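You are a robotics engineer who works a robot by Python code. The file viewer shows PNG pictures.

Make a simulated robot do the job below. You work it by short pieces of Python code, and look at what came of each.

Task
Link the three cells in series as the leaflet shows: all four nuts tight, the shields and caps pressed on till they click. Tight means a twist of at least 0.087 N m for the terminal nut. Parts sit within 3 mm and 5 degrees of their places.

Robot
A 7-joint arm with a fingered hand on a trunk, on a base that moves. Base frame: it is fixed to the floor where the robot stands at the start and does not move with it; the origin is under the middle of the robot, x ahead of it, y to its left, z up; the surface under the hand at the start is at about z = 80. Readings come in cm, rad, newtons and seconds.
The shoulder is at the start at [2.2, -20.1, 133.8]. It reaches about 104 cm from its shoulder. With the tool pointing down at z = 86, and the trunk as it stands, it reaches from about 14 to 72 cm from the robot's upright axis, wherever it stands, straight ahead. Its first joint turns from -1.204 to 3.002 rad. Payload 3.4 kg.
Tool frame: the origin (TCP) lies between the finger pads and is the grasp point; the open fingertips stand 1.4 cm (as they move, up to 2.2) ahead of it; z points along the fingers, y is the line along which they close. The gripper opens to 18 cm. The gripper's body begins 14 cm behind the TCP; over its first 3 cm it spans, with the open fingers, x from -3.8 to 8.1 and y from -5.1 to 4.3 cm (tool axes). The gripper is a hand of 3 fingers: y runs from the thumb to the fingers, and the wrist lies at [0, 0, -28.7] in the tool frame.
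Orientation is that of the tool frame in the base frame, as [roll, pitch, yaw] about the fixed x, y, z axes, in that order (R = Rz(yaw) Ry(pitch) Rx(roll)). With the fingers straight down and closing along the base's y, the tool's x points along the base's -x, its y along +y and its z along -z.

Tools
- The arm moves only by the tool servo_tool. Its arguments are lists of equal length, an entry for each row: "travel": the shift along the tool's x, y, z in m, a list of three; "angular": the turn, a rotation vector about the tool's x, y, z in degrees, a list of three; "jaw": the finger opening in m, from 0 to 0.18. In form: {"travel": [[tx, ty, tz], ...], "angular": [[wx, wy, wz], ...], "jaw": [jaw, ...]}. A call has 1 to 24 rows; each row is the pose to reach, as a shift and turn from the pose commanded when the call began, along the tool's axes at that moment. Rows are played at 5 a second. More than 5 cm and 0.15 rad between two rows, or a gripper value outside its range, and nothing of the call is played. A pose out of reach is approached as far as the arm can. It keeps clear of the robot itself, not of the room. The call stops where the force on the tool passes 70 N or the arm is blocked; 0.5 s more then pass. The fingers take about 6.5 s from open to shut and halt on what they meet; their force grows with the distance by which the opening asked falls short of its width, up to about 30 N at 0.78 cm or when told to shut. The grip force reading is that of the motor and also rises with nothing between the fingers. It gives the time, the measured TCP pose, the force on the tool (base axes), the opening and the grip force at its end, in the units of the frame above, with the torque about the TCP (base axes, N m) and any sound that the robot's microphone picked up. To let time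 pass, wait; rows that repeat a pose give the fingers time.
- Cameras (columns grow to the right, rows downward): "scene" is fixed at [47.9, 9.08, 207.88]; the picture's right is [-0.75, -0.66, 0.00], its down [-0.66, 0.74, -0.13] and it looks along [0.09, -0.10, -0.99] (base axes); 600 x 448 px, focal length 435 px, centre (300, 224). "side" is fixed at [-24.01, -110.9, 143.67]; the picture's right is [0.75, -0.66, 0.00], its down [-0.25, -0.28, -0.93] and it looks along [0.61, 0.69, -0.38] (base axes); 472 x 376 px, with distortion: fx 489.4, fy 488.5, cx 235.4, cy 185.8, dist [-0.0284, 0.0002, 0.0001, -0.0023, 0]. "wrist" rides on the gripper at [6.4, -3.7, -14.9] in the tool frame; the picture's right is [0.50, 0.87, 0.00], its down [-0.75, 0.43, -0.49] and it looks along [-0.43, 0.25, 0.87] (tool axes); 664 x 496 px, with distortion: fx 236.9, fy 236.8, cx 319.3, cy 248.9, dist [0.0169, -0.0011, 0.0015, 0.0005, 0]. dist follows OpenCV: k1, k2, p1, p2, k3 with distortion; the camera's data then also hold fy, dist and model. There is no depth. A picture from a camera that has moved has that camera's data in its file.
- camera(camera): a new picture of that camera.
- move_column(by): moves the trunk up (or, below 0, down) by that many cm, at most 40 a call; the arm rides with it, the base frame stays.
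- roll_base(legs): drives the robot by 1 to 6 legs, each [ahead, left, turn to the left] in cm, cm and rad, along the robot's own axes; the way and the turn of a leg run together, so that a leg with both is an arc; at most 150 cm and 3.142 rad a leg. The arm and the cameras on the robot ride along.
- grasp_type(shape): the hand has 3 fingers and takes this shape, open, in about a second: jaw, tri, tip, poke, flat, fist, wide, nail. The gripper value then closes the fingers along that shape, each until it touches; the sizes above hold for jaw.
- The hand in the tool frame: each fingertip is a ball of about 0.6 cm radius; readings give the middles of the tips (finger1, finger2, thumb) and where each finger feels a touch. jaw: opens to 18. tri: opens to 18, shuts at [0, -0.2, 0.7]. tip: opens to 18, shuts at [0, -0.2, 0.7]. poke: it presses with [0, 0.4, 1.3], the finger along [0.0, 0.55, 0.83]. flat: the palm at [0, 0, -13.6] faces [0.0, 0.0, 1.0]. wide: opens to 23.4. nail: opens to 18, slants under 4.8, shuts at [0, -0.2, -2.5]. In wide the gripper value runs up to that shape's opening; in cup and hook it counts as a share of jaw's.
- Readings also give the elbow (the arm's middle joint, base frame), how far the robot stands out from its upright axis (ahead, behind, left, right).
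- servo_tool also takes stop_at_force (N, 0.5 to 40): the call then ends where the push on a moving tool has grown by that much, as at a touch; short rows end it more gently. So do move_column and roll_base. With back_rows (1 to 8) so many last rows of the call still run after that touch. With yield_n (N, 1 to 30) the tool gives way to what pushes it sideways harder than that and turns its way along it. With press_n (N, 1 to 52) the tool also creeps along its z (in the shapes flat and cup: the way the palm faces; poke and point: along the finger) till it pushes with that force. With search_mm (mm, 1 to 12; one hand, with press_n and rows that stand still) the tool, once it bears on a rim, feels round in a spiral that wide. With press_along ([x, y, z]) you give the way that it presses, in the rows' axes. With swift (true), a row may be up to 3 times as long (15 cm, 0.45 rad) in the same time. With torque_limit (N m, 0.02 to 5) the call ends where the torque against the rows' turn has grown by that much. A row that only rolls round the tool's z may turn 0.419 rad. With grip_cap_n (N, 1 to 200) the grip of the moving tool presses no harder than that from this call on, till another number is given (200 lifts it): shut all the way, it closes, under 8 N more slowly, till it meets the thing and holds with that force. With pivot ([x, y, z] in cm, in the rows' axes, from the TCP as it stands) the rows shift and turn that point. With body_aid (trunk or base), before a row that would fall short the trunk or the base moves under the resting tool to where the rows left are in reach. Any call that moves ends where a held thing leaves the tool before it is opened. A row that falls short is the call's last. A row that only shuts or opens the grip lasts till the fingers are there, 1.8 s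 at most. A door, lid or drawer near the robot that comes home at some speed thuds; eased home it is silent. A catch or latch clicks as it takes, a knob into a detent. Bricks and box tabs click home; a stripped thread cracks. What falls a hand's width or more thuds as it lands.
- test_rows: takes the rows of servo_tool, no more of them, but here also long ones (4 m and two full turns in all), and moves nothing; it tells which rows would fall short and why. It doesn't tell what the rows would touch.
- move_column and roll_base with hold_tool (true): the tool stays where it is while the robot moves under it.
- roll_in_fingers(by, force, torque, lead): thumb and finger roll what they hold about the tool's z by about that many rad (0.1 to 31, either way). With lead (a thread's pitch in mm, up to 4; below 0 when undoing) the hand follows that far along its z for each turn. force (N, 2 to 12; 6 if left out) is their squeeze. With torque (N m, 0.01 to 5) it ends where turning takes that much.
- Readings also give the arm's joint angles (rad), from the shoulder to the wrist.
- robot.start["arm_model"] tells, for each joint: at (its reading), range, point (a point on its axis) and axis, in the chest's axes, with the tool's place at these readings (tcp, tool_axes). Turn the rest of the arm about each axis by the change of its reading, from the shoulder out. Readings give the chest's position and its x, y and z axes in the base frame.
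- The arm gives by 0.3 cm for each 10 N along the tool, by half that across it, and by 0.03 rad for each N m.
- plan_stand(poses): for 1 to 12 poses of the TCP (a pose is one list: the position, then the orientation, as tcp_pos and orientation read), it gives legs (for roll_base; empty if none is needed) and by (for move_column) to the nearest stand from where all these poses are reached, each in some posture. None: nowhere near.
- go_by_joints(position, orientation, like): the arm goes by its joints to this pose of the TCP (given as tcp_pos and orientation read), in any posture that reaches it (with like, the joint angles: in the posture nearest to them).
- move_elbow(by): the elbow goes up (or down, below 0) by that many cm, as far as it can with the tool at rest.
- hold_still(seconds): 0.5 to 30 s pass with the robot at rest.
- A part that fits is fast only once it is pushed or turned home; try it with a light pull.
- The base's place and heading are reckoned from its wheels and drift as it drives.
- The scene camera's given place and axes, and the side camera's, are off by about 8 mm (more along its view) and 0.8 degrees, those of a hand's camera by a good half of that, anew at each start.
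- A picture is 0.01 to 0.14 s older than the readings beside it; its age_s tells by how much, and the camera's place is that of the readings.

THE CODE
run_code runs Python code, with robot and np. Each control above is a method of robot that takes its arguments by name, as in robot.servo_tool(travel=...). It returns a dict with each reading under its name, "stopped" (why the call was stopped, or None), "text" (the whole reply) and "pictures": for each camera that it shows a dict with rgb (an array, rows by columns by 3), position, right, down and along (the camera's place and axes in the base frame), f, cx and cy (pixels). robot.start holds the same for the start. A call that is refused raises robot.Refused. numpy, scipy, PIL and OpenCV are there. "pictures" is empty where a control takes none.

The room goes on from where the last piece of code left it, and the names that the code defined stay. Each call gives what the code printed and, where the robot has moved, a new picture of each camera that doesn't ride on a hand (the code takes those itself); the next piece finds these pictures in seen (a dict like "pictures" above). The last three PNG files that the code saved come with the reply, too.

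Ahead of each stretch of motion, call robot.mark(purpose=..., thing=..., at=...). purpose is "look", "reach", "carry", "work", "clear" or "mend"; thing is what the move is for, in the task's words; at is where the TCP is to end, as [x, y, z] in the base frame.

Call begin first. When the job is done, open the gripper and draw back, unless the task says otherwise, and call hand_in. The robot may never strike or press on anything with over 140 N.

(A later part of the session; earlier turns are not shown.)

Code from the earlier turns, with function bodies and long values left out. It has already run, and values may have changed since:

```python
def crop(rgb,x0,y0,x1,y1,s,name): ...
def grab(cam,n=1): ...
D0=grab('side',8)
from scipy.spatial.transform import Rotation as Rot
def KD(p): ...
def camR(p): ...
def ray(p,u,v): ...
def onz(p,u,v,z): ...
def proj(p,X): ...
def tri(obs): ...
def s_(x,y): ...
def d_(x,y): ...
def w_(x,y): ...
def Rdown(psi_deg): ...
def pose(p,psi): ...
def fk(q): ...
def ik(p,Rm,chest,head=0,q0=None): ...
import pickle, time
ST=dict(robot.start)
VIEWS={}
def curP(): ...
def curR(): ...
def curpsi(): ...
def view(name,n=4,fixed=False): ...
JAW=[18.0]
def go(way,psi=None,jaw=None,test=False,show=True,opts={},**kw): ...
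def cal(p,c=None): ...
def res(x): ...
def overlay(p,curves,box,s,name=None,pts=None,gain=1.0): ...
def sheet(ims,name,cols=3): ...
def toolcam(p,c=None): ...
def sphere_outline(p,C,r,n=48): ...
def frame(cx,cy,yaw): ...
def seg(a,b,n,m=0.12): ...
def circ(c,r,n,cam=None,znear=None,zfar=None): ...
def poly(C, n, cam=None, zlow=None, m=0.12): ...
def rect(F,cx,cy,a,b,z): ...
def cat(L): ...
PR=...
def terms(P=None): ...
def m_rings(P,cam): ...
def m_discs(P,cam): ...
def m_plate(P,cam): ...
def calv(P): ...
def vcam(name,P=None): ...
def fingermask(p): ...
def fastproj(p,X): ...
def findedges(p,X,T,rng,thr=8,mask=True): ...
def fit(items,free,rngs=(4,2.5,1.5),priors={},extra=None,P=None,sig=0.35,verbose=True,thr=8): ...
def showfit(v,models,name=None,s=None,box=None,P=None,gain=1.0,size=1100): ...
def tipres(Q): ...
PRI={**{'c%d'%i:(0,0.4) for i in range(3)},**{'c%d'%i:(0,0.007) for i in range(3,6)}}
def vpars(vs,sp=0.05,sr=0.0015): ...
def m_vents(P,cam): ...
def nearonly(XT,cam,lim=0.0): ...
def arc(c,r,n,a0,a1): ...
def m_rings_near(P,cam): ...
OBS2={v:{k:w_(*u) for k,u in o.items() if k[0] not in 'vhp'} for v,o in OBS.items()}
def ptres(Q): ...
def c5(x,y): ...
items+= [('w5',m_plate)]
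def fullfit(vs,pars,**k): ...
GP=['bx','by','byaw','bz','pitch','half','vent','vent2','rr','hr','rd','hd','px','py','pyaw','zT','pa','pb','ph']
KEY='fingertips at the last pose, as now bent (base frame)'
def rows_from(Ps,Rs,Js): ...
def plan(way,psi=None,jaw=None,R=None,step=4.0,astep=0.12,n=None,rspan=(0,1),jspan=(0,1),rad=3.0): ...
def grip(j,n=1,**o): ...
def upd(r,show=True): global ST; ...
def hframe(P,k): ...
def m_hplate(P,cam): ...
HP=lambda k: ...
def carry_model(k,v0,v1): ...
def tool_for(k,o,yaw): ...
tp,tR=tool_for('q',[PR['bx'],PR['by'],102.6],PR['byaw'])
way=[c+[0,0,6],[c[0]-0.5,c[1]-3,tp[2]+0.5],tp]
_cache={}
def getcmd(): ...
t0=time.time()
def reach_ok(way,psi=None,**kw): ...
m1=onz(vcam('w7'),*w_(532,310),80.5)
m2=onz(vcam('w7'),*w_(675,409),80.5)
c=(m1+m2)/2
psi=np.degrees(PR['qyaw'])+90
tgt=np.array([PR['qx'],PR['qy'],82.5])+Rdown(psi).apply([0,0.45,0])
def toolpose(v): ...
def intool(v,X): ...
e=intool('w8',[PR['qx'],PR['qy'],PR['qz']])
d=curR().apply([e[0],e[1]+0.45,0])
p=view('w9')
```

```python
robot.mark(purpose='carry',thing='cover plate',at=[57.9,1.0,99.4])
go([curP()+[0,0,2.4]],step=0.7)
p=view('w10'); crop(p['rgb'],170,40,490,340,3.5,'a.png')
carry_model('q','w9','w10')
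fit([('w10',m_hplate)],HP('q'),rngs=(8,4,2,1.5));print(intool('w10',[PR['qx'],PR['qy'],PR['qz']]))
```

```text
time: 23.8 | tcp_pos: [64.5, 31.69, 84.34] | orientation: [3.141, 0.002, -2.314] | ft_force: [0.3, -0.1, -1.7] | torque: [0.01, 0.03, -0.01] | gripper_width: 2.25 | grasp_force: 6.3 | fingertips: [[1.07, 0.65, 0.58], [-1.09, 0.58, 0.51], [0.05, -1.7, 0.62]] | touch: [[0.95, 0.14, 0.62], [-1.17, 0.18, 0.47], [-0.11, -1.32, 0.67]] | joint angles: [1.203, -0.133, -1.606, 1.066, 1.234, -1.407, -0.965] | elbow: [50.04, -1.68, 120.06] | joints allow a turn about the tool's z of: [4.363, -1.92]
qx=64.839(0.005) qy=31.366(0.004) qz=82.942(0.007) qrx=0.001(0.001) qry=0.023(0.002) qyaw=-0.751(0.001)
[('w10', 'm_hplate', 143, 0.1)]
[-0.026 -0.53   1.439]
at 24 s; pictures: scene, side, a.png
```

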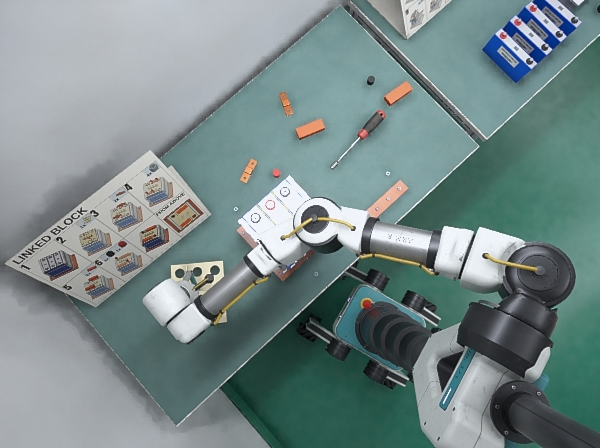

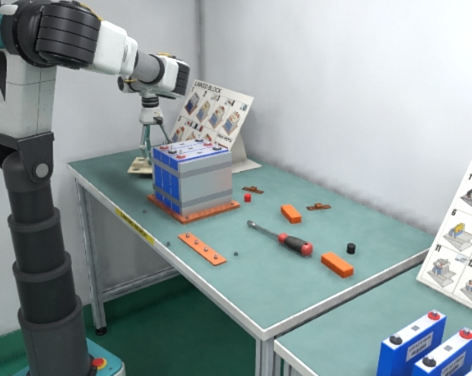

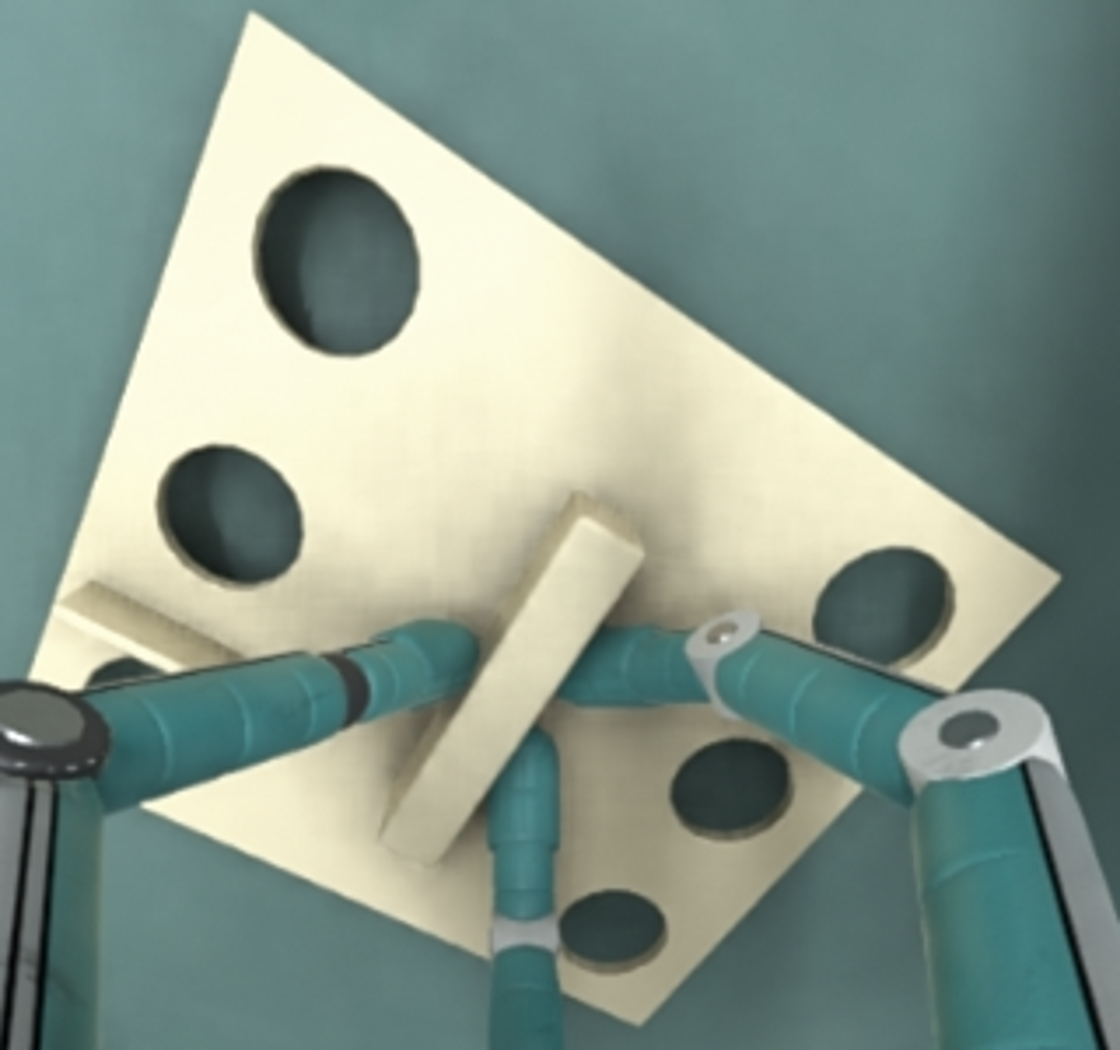

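```python
tp,tR=tool_for('q',[PR['bx'],PR['by'],102.2],PR['byaw'])
psi=np.degrees(tR.as_euler('xyz')[2])+180;print(tp,psi)
c=curP();way=[[c[0]-1,c[1]-3,tp[2]+1.5],tp+[0,3,0.6],tp]
assert reach_ok(way,psi,rad=7,rspan=(0.2,0.95),step=3.2)
go(way,psi,rad=7,rspan=(0.2,0.95),step=3.2)
p=view('w11',fixed=True); crop(p['rgb'],0,0,664,496,2,'a.png')
carry_model('q','w10','w11')
fit([('w11',m_hplate)],HP('q'),rngs=(6,4,2,1.5));print(intool('w11',[PR['qx'],PR['qy'],PR['qz']]))
showfit('w11',[m_hplate,m_rings],'b.png')
```

```text
[ 57.899   1.053 103.587] 84.51489054797644
time: 27.6 | tcp_pos: [57.88, 1.03, 103.42] | orientation: [-3.14, 0.0, -1.669] | ft_force: [-0.6, 0.0, -0.8] | torque: [0.0, 0.02, -0.01] | gripper_width: 1.84 | grasp_force: 5.6 | fingertips: [[0.81, 0.68, 0.5], [-0.82, 0.66, 0.5], [-0.02, -1.55, 0.67]] | touch: [[0.73, 0.28, 0.63], [-0.78, 0.25, 0.52], [-0.03, -1.1, 0.72]] | joint angles: [1.365, 0.759, -1.384, 2.243, 1.471, -1.702, -1.381] | elbow: [51.01, -34.6, 128.12] | joints allow a turn about the tool's z of: [4.363, -1.571]
qx=58.267(0.005) qy=1.064(0.004) qz=101.879(0.008) qrx=-0.000(0.001) qry=0.031(0.002) qyaw=-0.096(0.001)
[('w11', 'm_hplate', 134, 0.12)]
[-0.014 -0.38   1.49 ]
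at 28 s; pictures: scene, side, a.png, b.png
```

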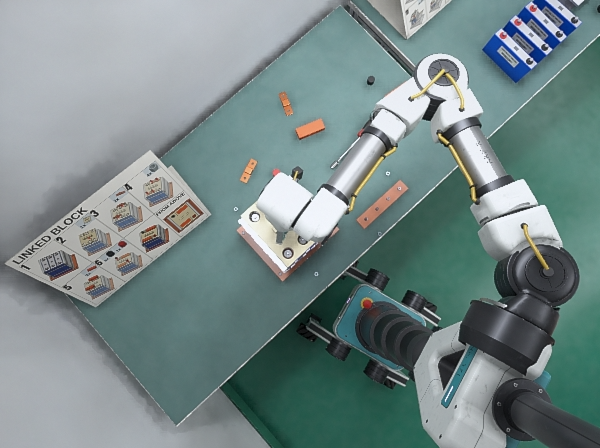

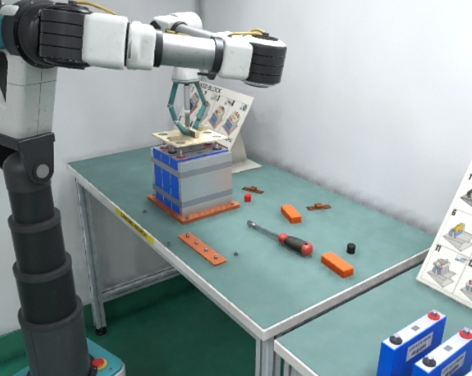

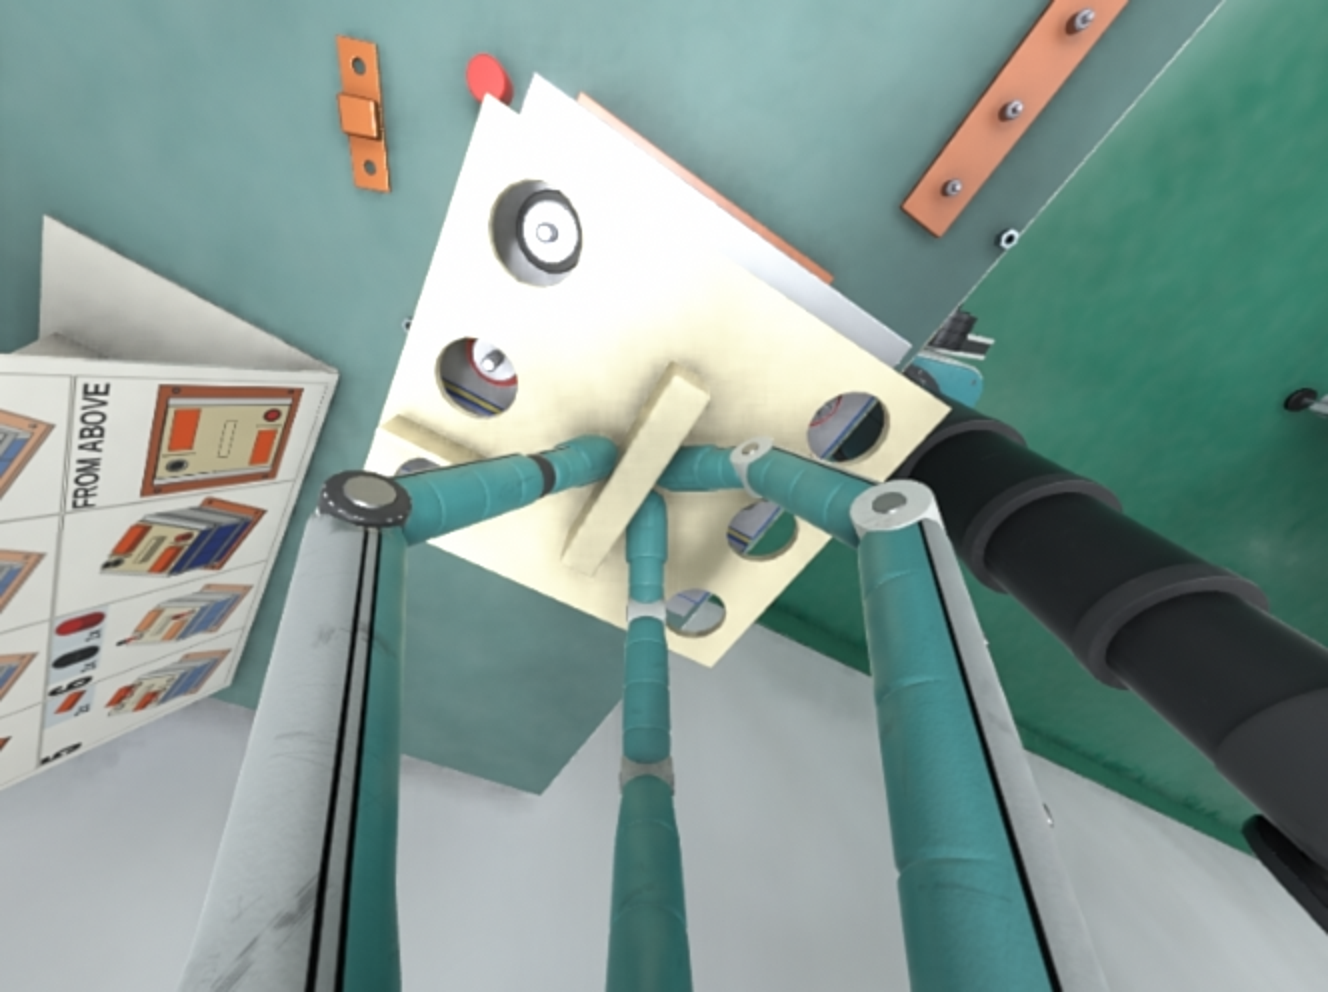

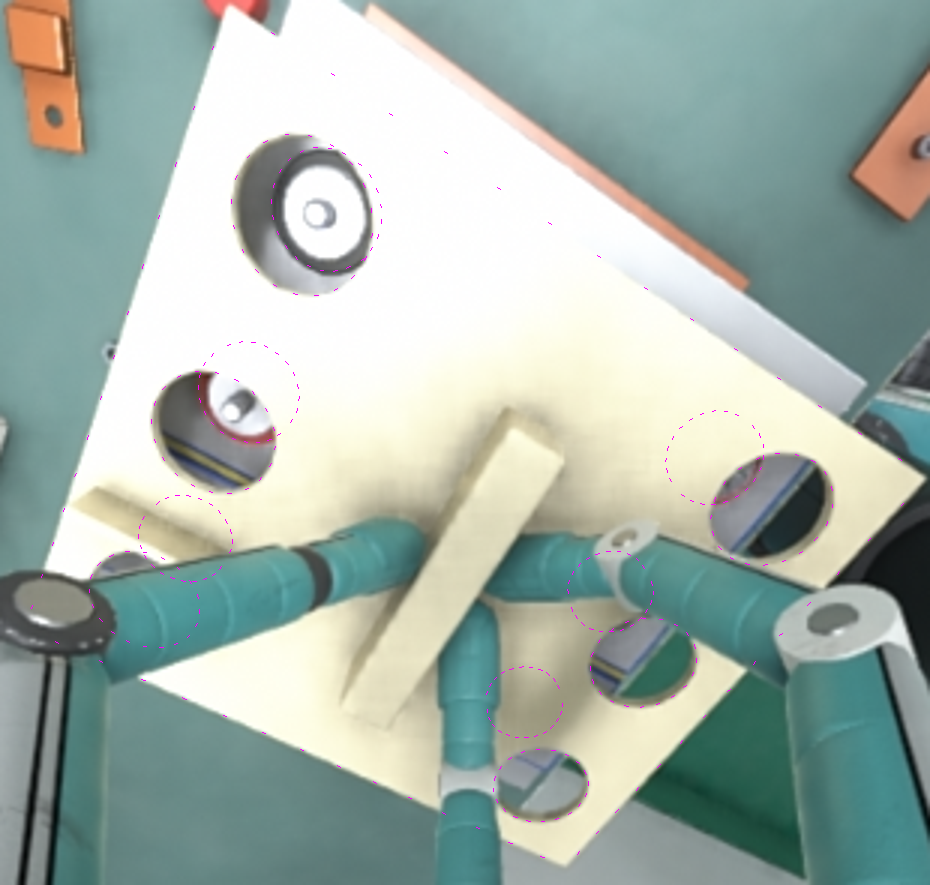

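```python
def through_holes(X,cam,P,k='q',mar=0.1):
    F,Rm=hframe(P,k);o=F([0,0,0]);c=(cam-o)@Rm;Xl=(X-o)@Rm;ok=np.ones(len(X),bool)
    Hc=np.array([[sx*P['half'],sy*P['pitch']] for sx in(-1,1) for sy in(-1,0,1)])
    for z in(0,-0.25):
        t=(z-c[2])/(Xl[:,2]-c[2]);I=c[:2]+t[:,None]*(Xl[:,:2]-c[:2])
        ok&=(t>1)|(np.linalg.norm(I[:,None]-Hc[None],axis=2).min(1)<P['ph']-mar)
    return ok
def vis_model(v,P=None):
    cam=vcam(v)['position'];X,T=cat([m_rings(PR,cam),m_discs(PR,cam)]);ok=through_holes(X,cam,PR)
    # drop ring points hidden or nearly hidden behind the disc
    C=np.array(list(terms().values()));n=len(X)//2
    for i in range(n):
        c=C[i//24];t=(PR['bz']+PR['hd']-cam[2])/(X[i,2]-cam[2]);I=cam+t*(X[i]-cam)
        if np.linalg.norm(I[:2]-c[:2])<PR['rd']+0.2: ok[i]=False;ok[n+i]=False
    def m_vis(P,cam_):
        X,T=cat([m_rings(P,cam),m_discs(P,cam)]);return X[ok],T[ok]
    return m_vis
mv11=vis_model('w11')
OBS2['w11']={k:w_(*u) for k,u in dict(nutB=(1008,239),l1a=(358,65),l1b=(370,167),bfr=(583,92),tFL=(541,794)).items()}
items+=[('w11',mv11)]
fullfit(['w1','w2','w3','w4','w5','w11'],GP)
fit([('w11',m_hplate)],HP('q'),rngs=(2,1.5))
showfit('w11',[m_hplate,mv11],'b.png')
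def rel_move(k,v,o,yaw,level=True):
    # tool pose (as a change from the present one) that brings held part k, seen in view v, to origin o and yaw
    F,Rm=hframe(PR,k);dR=Rot.from_euler('z',yaw)*Rot.from_matrix(Rm).inv() if level else Rot.from_euler('z',yaw-PR[k+'yaw'])
    t=toolpose(v)[0];d=np.array(o)+dR.apply(t-F([0,0,0]))-t
    print('shift',d,'turn',np.degrees(dR.as_rotvec()));return curP()+d,dR*getcmd()[1]
tp,tR=rel_move('q','w11',[PR['bx'],PR['by'],99.2],PR['byaw'])
```

```text
c0=-0.045(0.039) c1=-0.340(0.045) c2=0.039(0.085) c3=0.004(0.001) c4=0.007(0.001) c5=0.003(0.001) w1_0=0.028(0.046) w1_1=0.013(0.046) w1_2=-0.035(0.045) w1_3=-0.000(0.001) w1_4=0.001(0.001) w1_5=0.001(0.001) w2_0=-0.030(0.039) w2_1=-0.056(0.040) w2_2=0.090(0.035) w2_3=0.001(0.001) w2_4=-0.001(0.001) w2_5=-0.001(0.001) w3_0=0.008(0.032) w3_1=0.068(0.033) w3_2=-0.071(0.030) w3_3=0.000(0.001) w3_4=-0.001(0.001) w3_5=-0.000(0.001) w4_0=0.065(0.040) w4_1=-0.003(0.040) w4_2=0.089(0.035) w4_3=0.000(0.001) w4_4=0.001(0.001) w4_5=-0.001(0.001) w5_0=-0.041(0.039) w5_1=-0.013(0.037) w5_2=-0.047(0.037) w5_3=0.000(0.001) w5_4=-0.000(0.001) w5_5=0.001(0.001) w11_0=-0.003(0.037) w11_1=-0.026(0.035) w11_2=-0.034(0.035) w11_3=-0.001(0.001) w11_4=0.000(0.001) w11_5=0.000(0.001) bx=58.375(0.043) by=0.994(0.047) byaw=-0.103(0.001) bz=97.754(0.096) pitch=5.007(0.007) half=6.102(0.008) vent=0.691(0.007) vent2=0.490(0.010) rr=1.287(0.004) hr=0.603(0.016) rd=0.945(0.005) hd=0.960(0.026) px=63.342(0.055) py=33.566(0.059) pyaw=-0.760(0.002) zT=80.265(0.098) pa=8.601(0.012) pb=7.409(0.011) ph=1.404(0.003)
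[('w2', 'm_vents', 36, 0.06), ('w2', 'm_rings_near', 132, 0.13), ('w3', 'm_vents', 36, 0.2), ('w3', 'm_rings', 134, 0.21), ('w3', 'm_discs', 138, 0.27), ('w3', 'm_plate', 131, 0.1), ('w4', 'm_plate', 127, 0.06), ('w5', 'm_plate', 117, 0.08), ('w11', 'm_vis', 50, 0.16)]
qx=58.266(0.005) qy=1.011(0.004) qz=101.932(0.007) qrx=0.002(0.001) qry=0.032(0.001) qyaw=-0.096(0.001)
[('w11', 'm_hplate', 135, 0.13)]
shift [ 0.064 -0.008 -2.745] turn [-0.269 -1.793 -0.399]
at 28 s; pictures: scene, side, b.png
```

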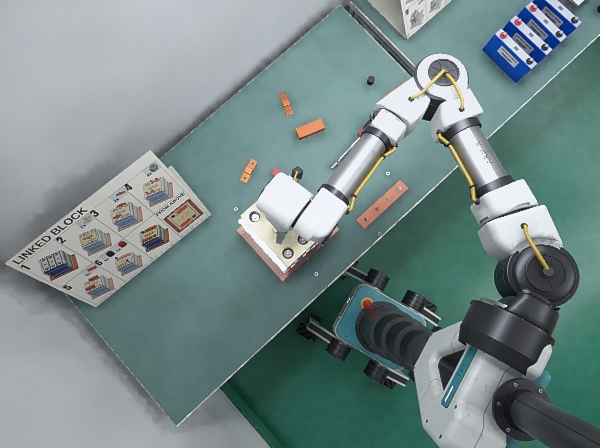

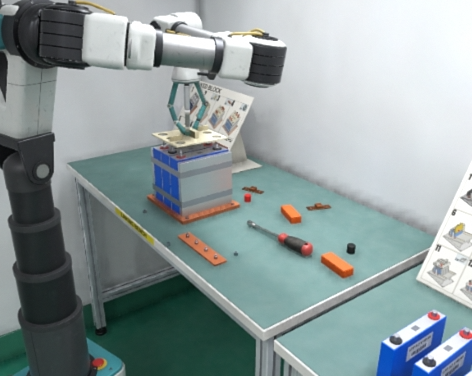

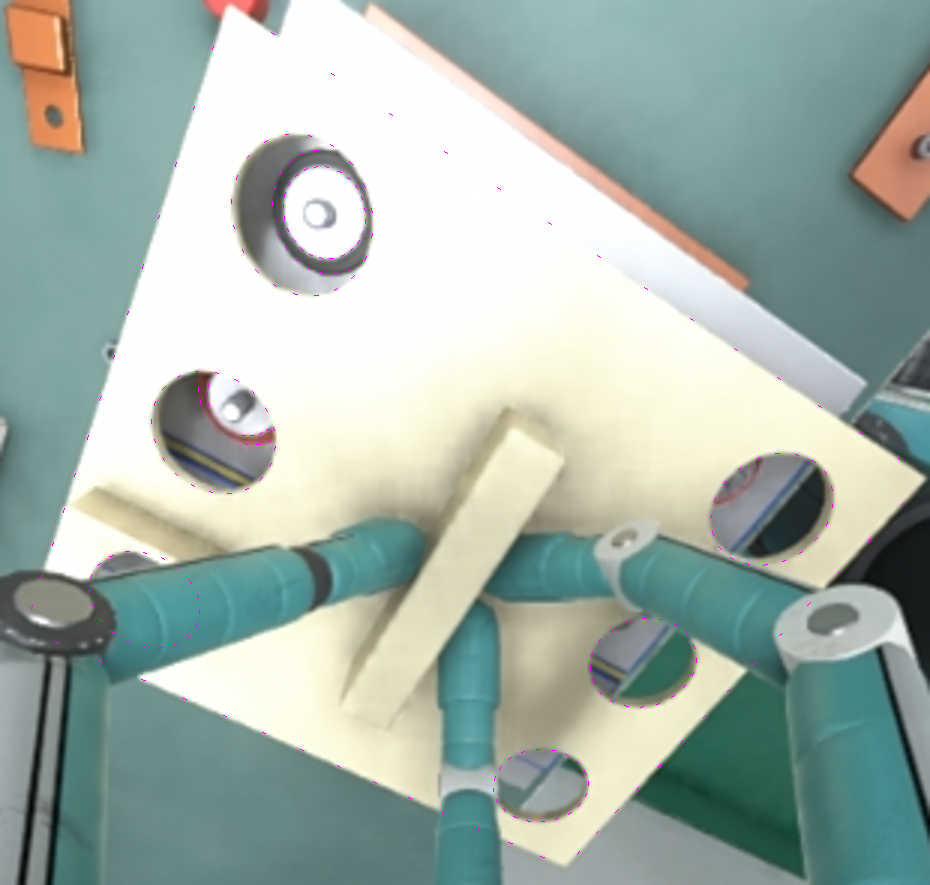

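```python
go([tp],R=tR,step=0.9)
p=view('w12');carry_model('q','w11','w12')
def locate(v,models,rngs=(3,2,1.5),verbose=True,sp=0.1,sr=0.002):
    return fit([(v,m) for m in models],vpars([v],sp,sr),rngs=rngs,priors=PRI,verbose=verbose)
fit([('w12',m_hplate)],HP('q'),rngs=(3,2,1.2))
mv12=vis_model('w12');locate('w12',[mv12]);carry_model('q','w11','w12');fit([('w12',m_hplate)],HP('q'),rngs=(3,2,1.2))
showfit('w12',[m_hplate,mv12],'b.png',size=1400)
tp,tR=rel_move('q','w12',[PR['bx'],PR['by'],98.0],PR['byaw'])
```

```text
time: 29.1 | tcp_pos: [57.78, 0.84, 100.65] | orientation: [-3.115, -0.001, -1.675] | ft_force: [0.9, -0.6, -1.8] | torque: [-0.01, 0.03, 0.01] | gripper_width: 1.84 | grasp_force: 5.9 | fingertips: [[0.81, 0.68, 0.5], [-0.82, 0.66, 0.5], [-0.02, -1.55, 0.67]] | touch: [[0.85, 0.36, 0.56], [-0.85, 0.34, 0.46], [0.0, -1.08, 0.68]] | joint angles: [1.319, 0.763, -1.422, 2.257, 1.377, -1.674, -1.363] | elbow: [50.65, -34.57, 126.47] | joints allow a turn about the tool's z of: [4.363, -1.571]
qx=58.308(0.005) qy=0.846(0.004) qz=99.239(0.008) qrx=-0.002(0.001) qry=0.005(0.002) qyaw=-0.104(0.001)
[('w12', 'm_hplate', 134, 0.11)]
w12_0=-0.043(0.032) w12_1=0.146(0.034) w12_2=-0.062(0.017) w12_3=-0.001(0.002) w12_4=-0.002(0.002) w12_5=-0.000(0.001)
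[('w12', 'm_vis', 101, 0.46)]
qx=58.401(0.013) qy=0.871(0.007) qz=96.664(0.022) qrx=-0.016(0.004) qry=-0.038(0.004) qyaw=-0.101(0.001)
[('w12', 'm_hplate', 56, 0.28)]
shift [0.123 0.042 1.353] turn [ 1.128  2.057 -0.096]
at 29 s; pictures: scene, side, b.png
```

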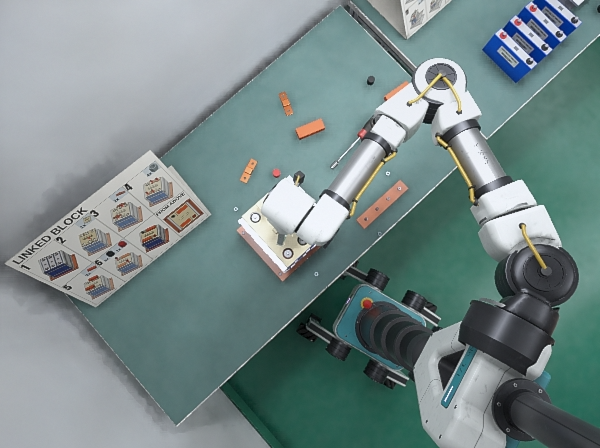

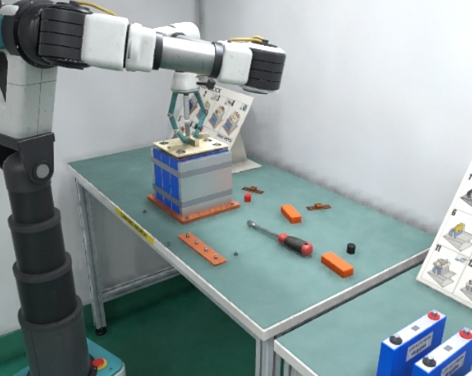

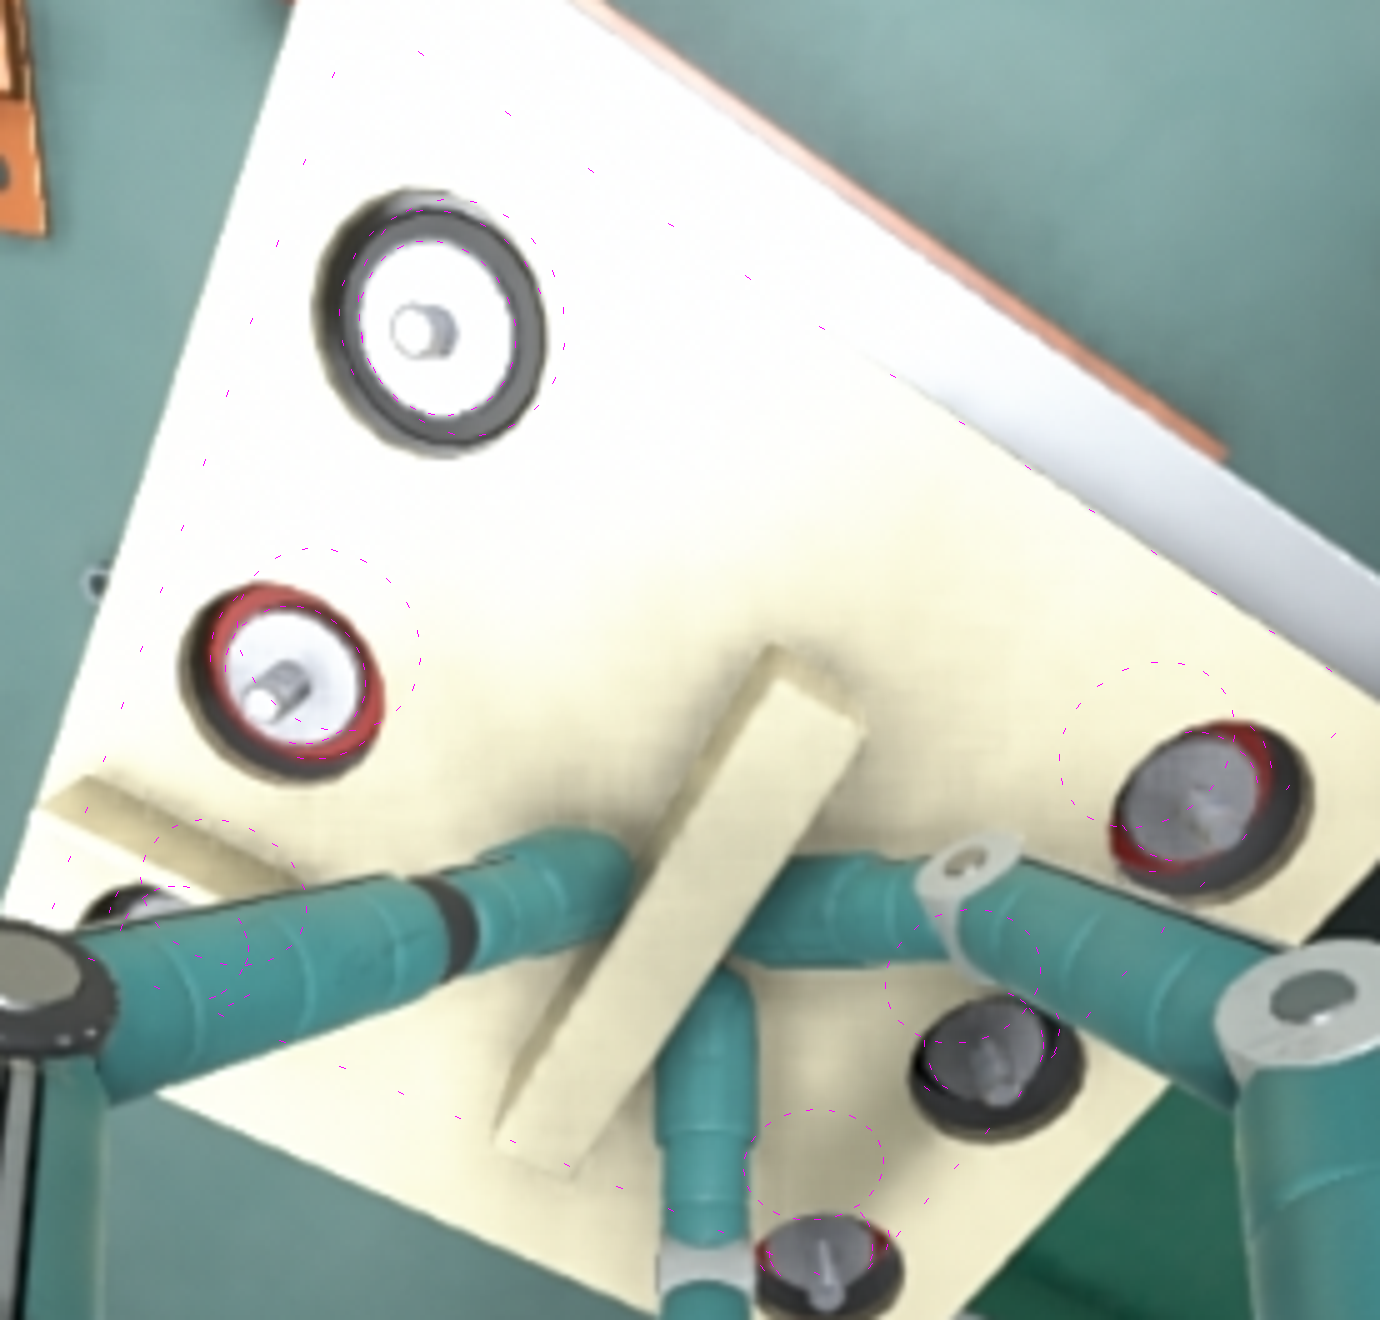

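```python
PR.update(qx=58.308,qy=0.846,qz=99.239,qrx=0,qry=0.005,qyaw=-0.104)
for i in range(6): PR['w12_%d'%i]=0
Q=dict(PR)
fit([('w12',mv12)],vpars(['w12'],0.1,0.002)+['rr','rd','hd'],rngs=(3,2,1.5),priors=PRI,P=Q)
fit([('w12',m_hplate)],HP('q'),rngs=(3,2,1.2),P=Q)
showfit('w12',[m_hplate,mv12],'b.png',size=1400,P=Q)
print(Q['bx']-Q['qx'],Q['by']-Q['qy'],Q['byaw']-Q['qyaw'])
```

```text
w12_0=-0.080(0.031) w12_1=0.041(0.035) w12_2=0.110(0.031) w12_3=-0.001(0.002) w12_4=-0.000(0.002) w12_5=-0.000(0.001) rr=1.207(0.009) rd=0.923(0.006) hd=0.871(0.052)
[('w12', 'm_vis', 103, 0.25)]
qx=58.344(0.005) qy=0.976(0.004) qz=99.170(0.008) qrx=-0.001(0.001) qry=0.005(0.002) qyaw=-0.104(0.001)
[('w12', 'm_hplate', 134, 0.11)]
0.030697769979902034 0.01845686509578215 0.0010221559613501074
at 29 s; pictures: b.png
```

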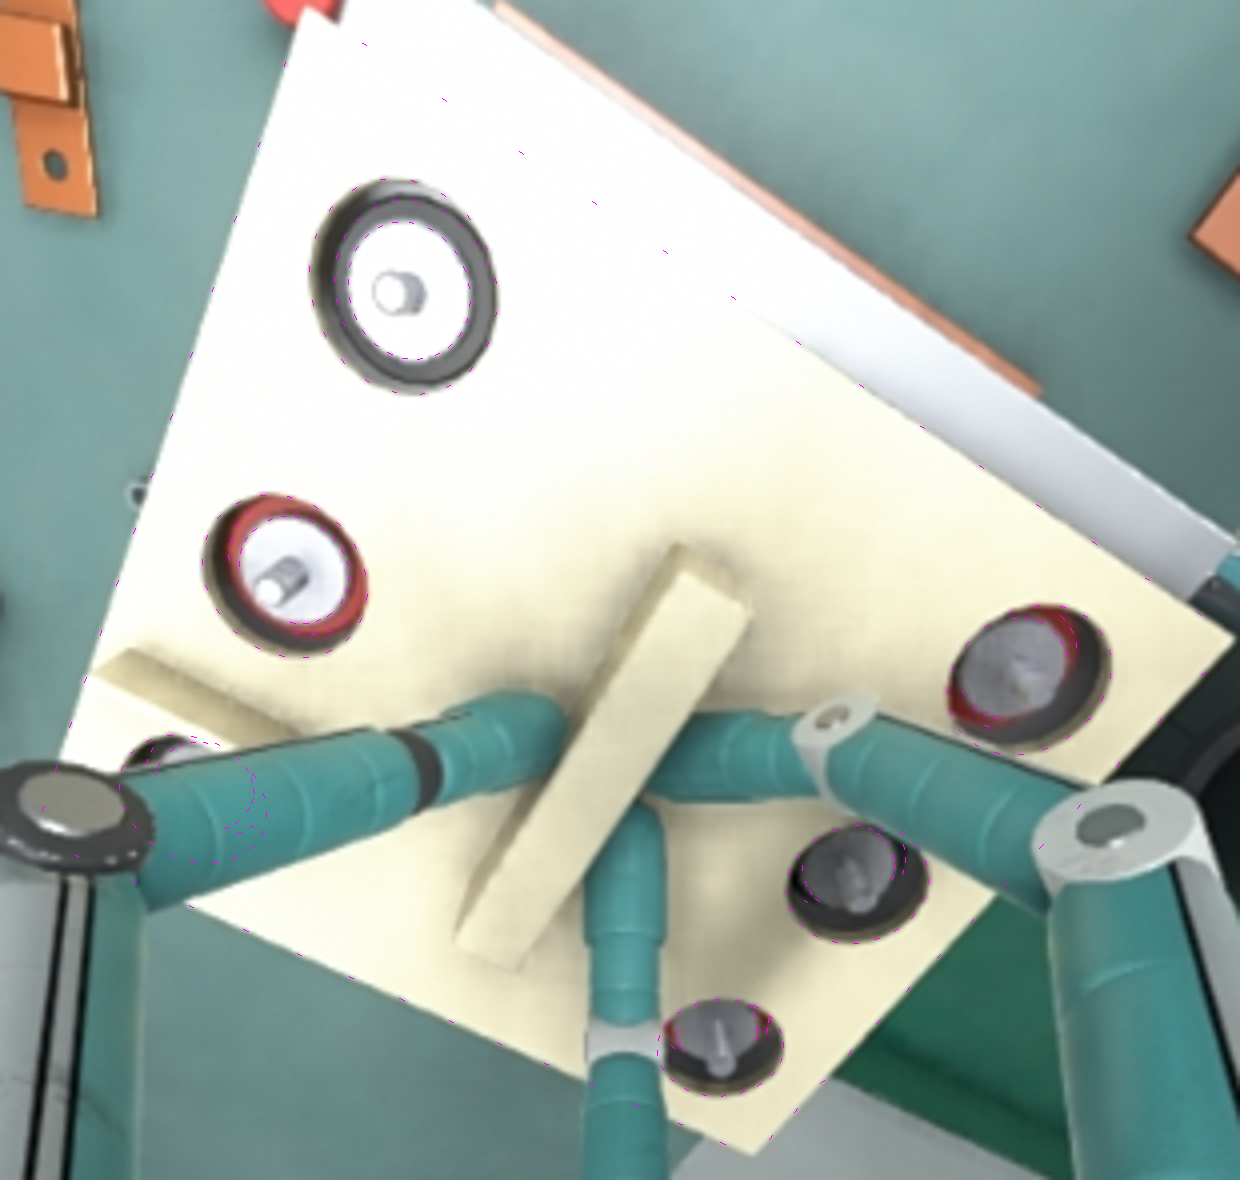

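```python
for k in HP('q')+vpars(['w12']): PR[k]=Q[k]
go([curP()+[0.05,0.06,-0.5],curP()+[0.05,0.06,-1.7]],step=0.3,opts=dict(stop_at_force=4))
p=view('w13');carry_model('q','w12','w13')
fit([('w13',m_hplate)],HP('q'),rngs=(4,2,1.2))
showfit('w13',[m_hplate],'b.png',size=1400)
```

```text
STOPPED stopped in row 8: the force on the tool changed by as much as was asked; the commanded pose now lies on the row's line, as far along as the tool got
time: 31.1 | tcp_pos: [57.97, 1.09, 99.72] | orientation: [-3.113, -0.001, -1.675] | ft_force: [-0.4, -0.7, -0.2] | torque: [-0.02, -0.02, -0.05] | gripper_width: 1.86 | grasp_force: 6.0 | fingertips: [[0.78, 0.8, 0.49], [-0.76, 0.71, 0.52], [-0.02, -1.55, 0.67]] | touch: [[0.66, 0.29, 0.53], [-0.66, 0.31, 0.56], [-0.1, -1.07, 0.78]] | joint angles: [1.304, 0.759, -1.435, 2.248, 1.353, -1.662, -1.368] | elbow: [50.43, -34.64, 126.47] | joints allow a turn about the tool's z of: [4.363, -1.571] | stopped in row 8: the force on the tool changed by as much as was asked; the commanded pose now lies on the row's line, as far along as the tool got
qx=58.295(0.005) qy=0.907(0.004) qz=98.321(0.007) qrx=-0.002(0.001) qry=-0.002(0.002) qyaw=-0.106(0.001)
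[('w13', 'm_hplate', 141, 0.13)]
at 31 s; pictures: scene, side, b.png
```

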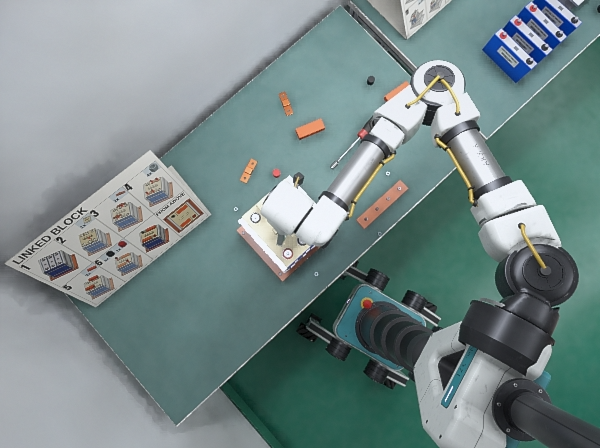

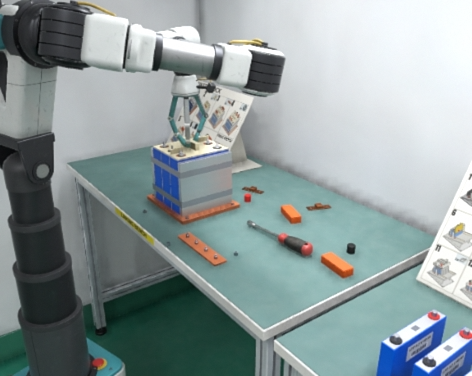

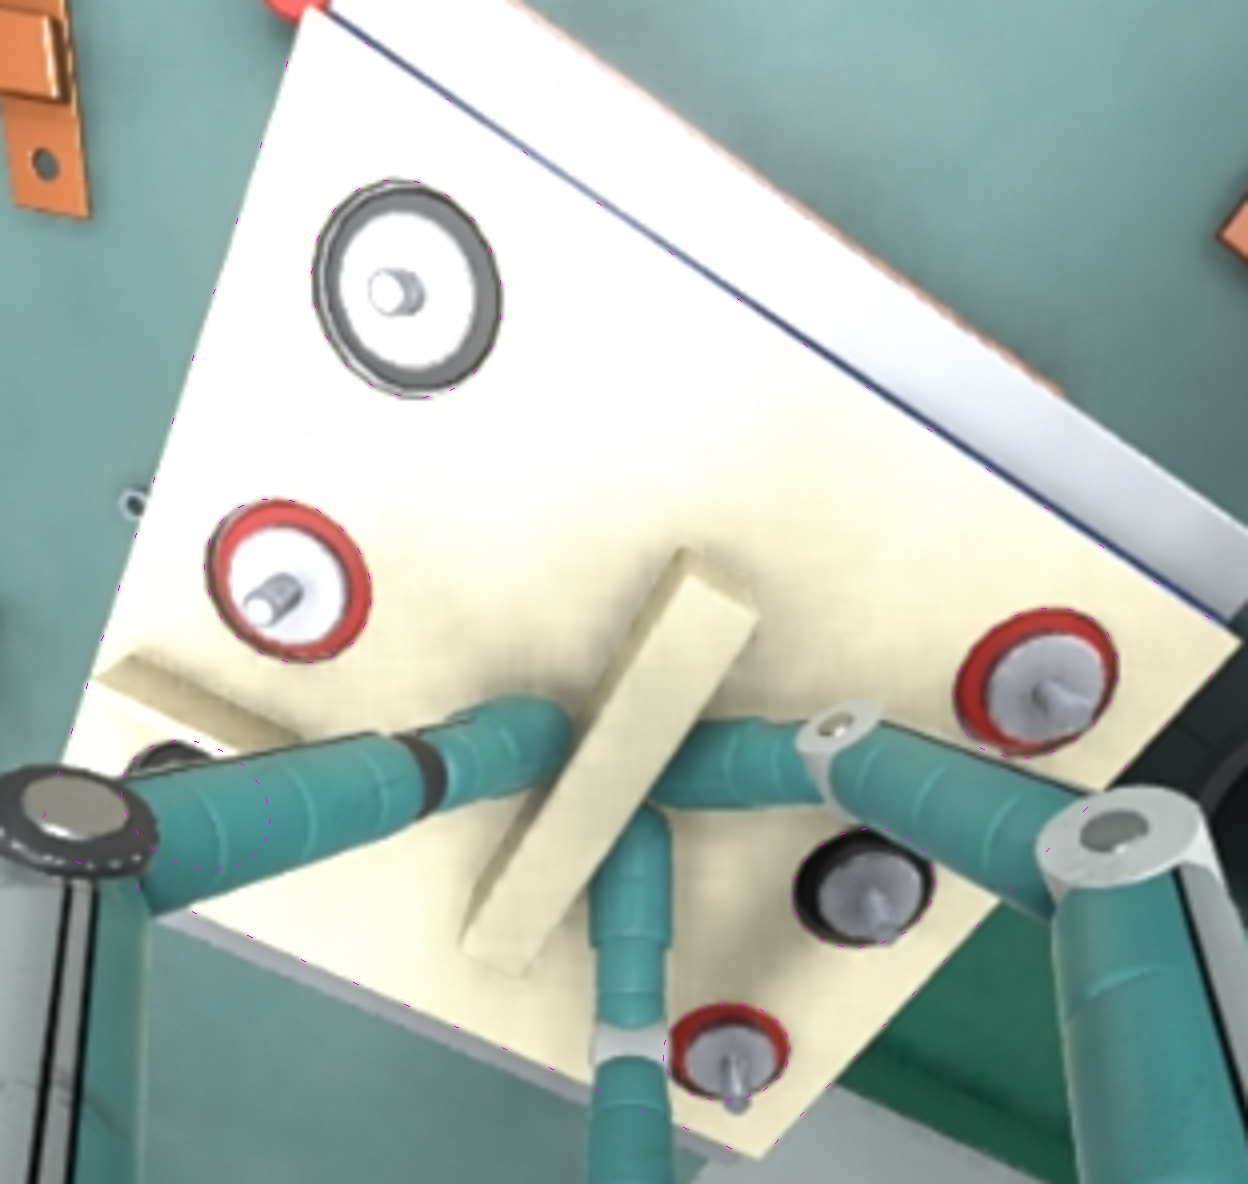

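```python
Q=dict(PR)
fit([('w13',m_discs)],vpars(['w13'],0.1,0.002)+['rd','hd'],rngs=(3,2,1.5),priors=PRI,P=Q)
fit([('w13',m_hplate)],HP('q'),rngs=(3,2,1.2),P=Q)
showfit('w13',[m_hplate,m_discs],'b.png',size=1400,P=Q)
d=grab('side',6);sheet([crop(d['rgb'],145,130,240,180,12,'a.png'),crop(D0['rgb'],145,130,240,180,12,'a.png')],'a.png',1)
# link pictures
ims=[]
for v,X in[('w11',[79.8,-4.3,80.5]),('w13',[79.8,-4.3,80.5]),('w2',[79.8,-4.3,80.5]),('w3',[85.3,-27.5,80.5]),('w1',[85.3,-27.5,80.5]),('w1',[79.8,-4.3,80.5])]:
    u=proj(vcam(v),X)[0];ims.append(overlay(VIEWS[v],[],(u[0]-45,u[1]-45,u[0]+45,u[1]+45),5))
sheet(ims,'c.png')
```

```text
w13_0=-0.152(0.028) w13_1=-0.031(0.025) w13_2=0.212(0.015) w13_3=0.001(0.001) w13_4=-0.001(0.001) w13_5=-0.002(0.001) rd=0.979(0.005) hd=0.673(0.027)
[('w13', 'm_discs', 118, 0.17)]
qx=58.432(0.005) qy=1.037(0.004) qz=98.119(0.007) qrx=-0.002(0.001) qry=-0.004(0.002) qyaw=-0.104(0.001)
[('w13', 'm_hplate', 141, 0.13)]
at 31 s; pictures: b.png, a.png, c.png
```

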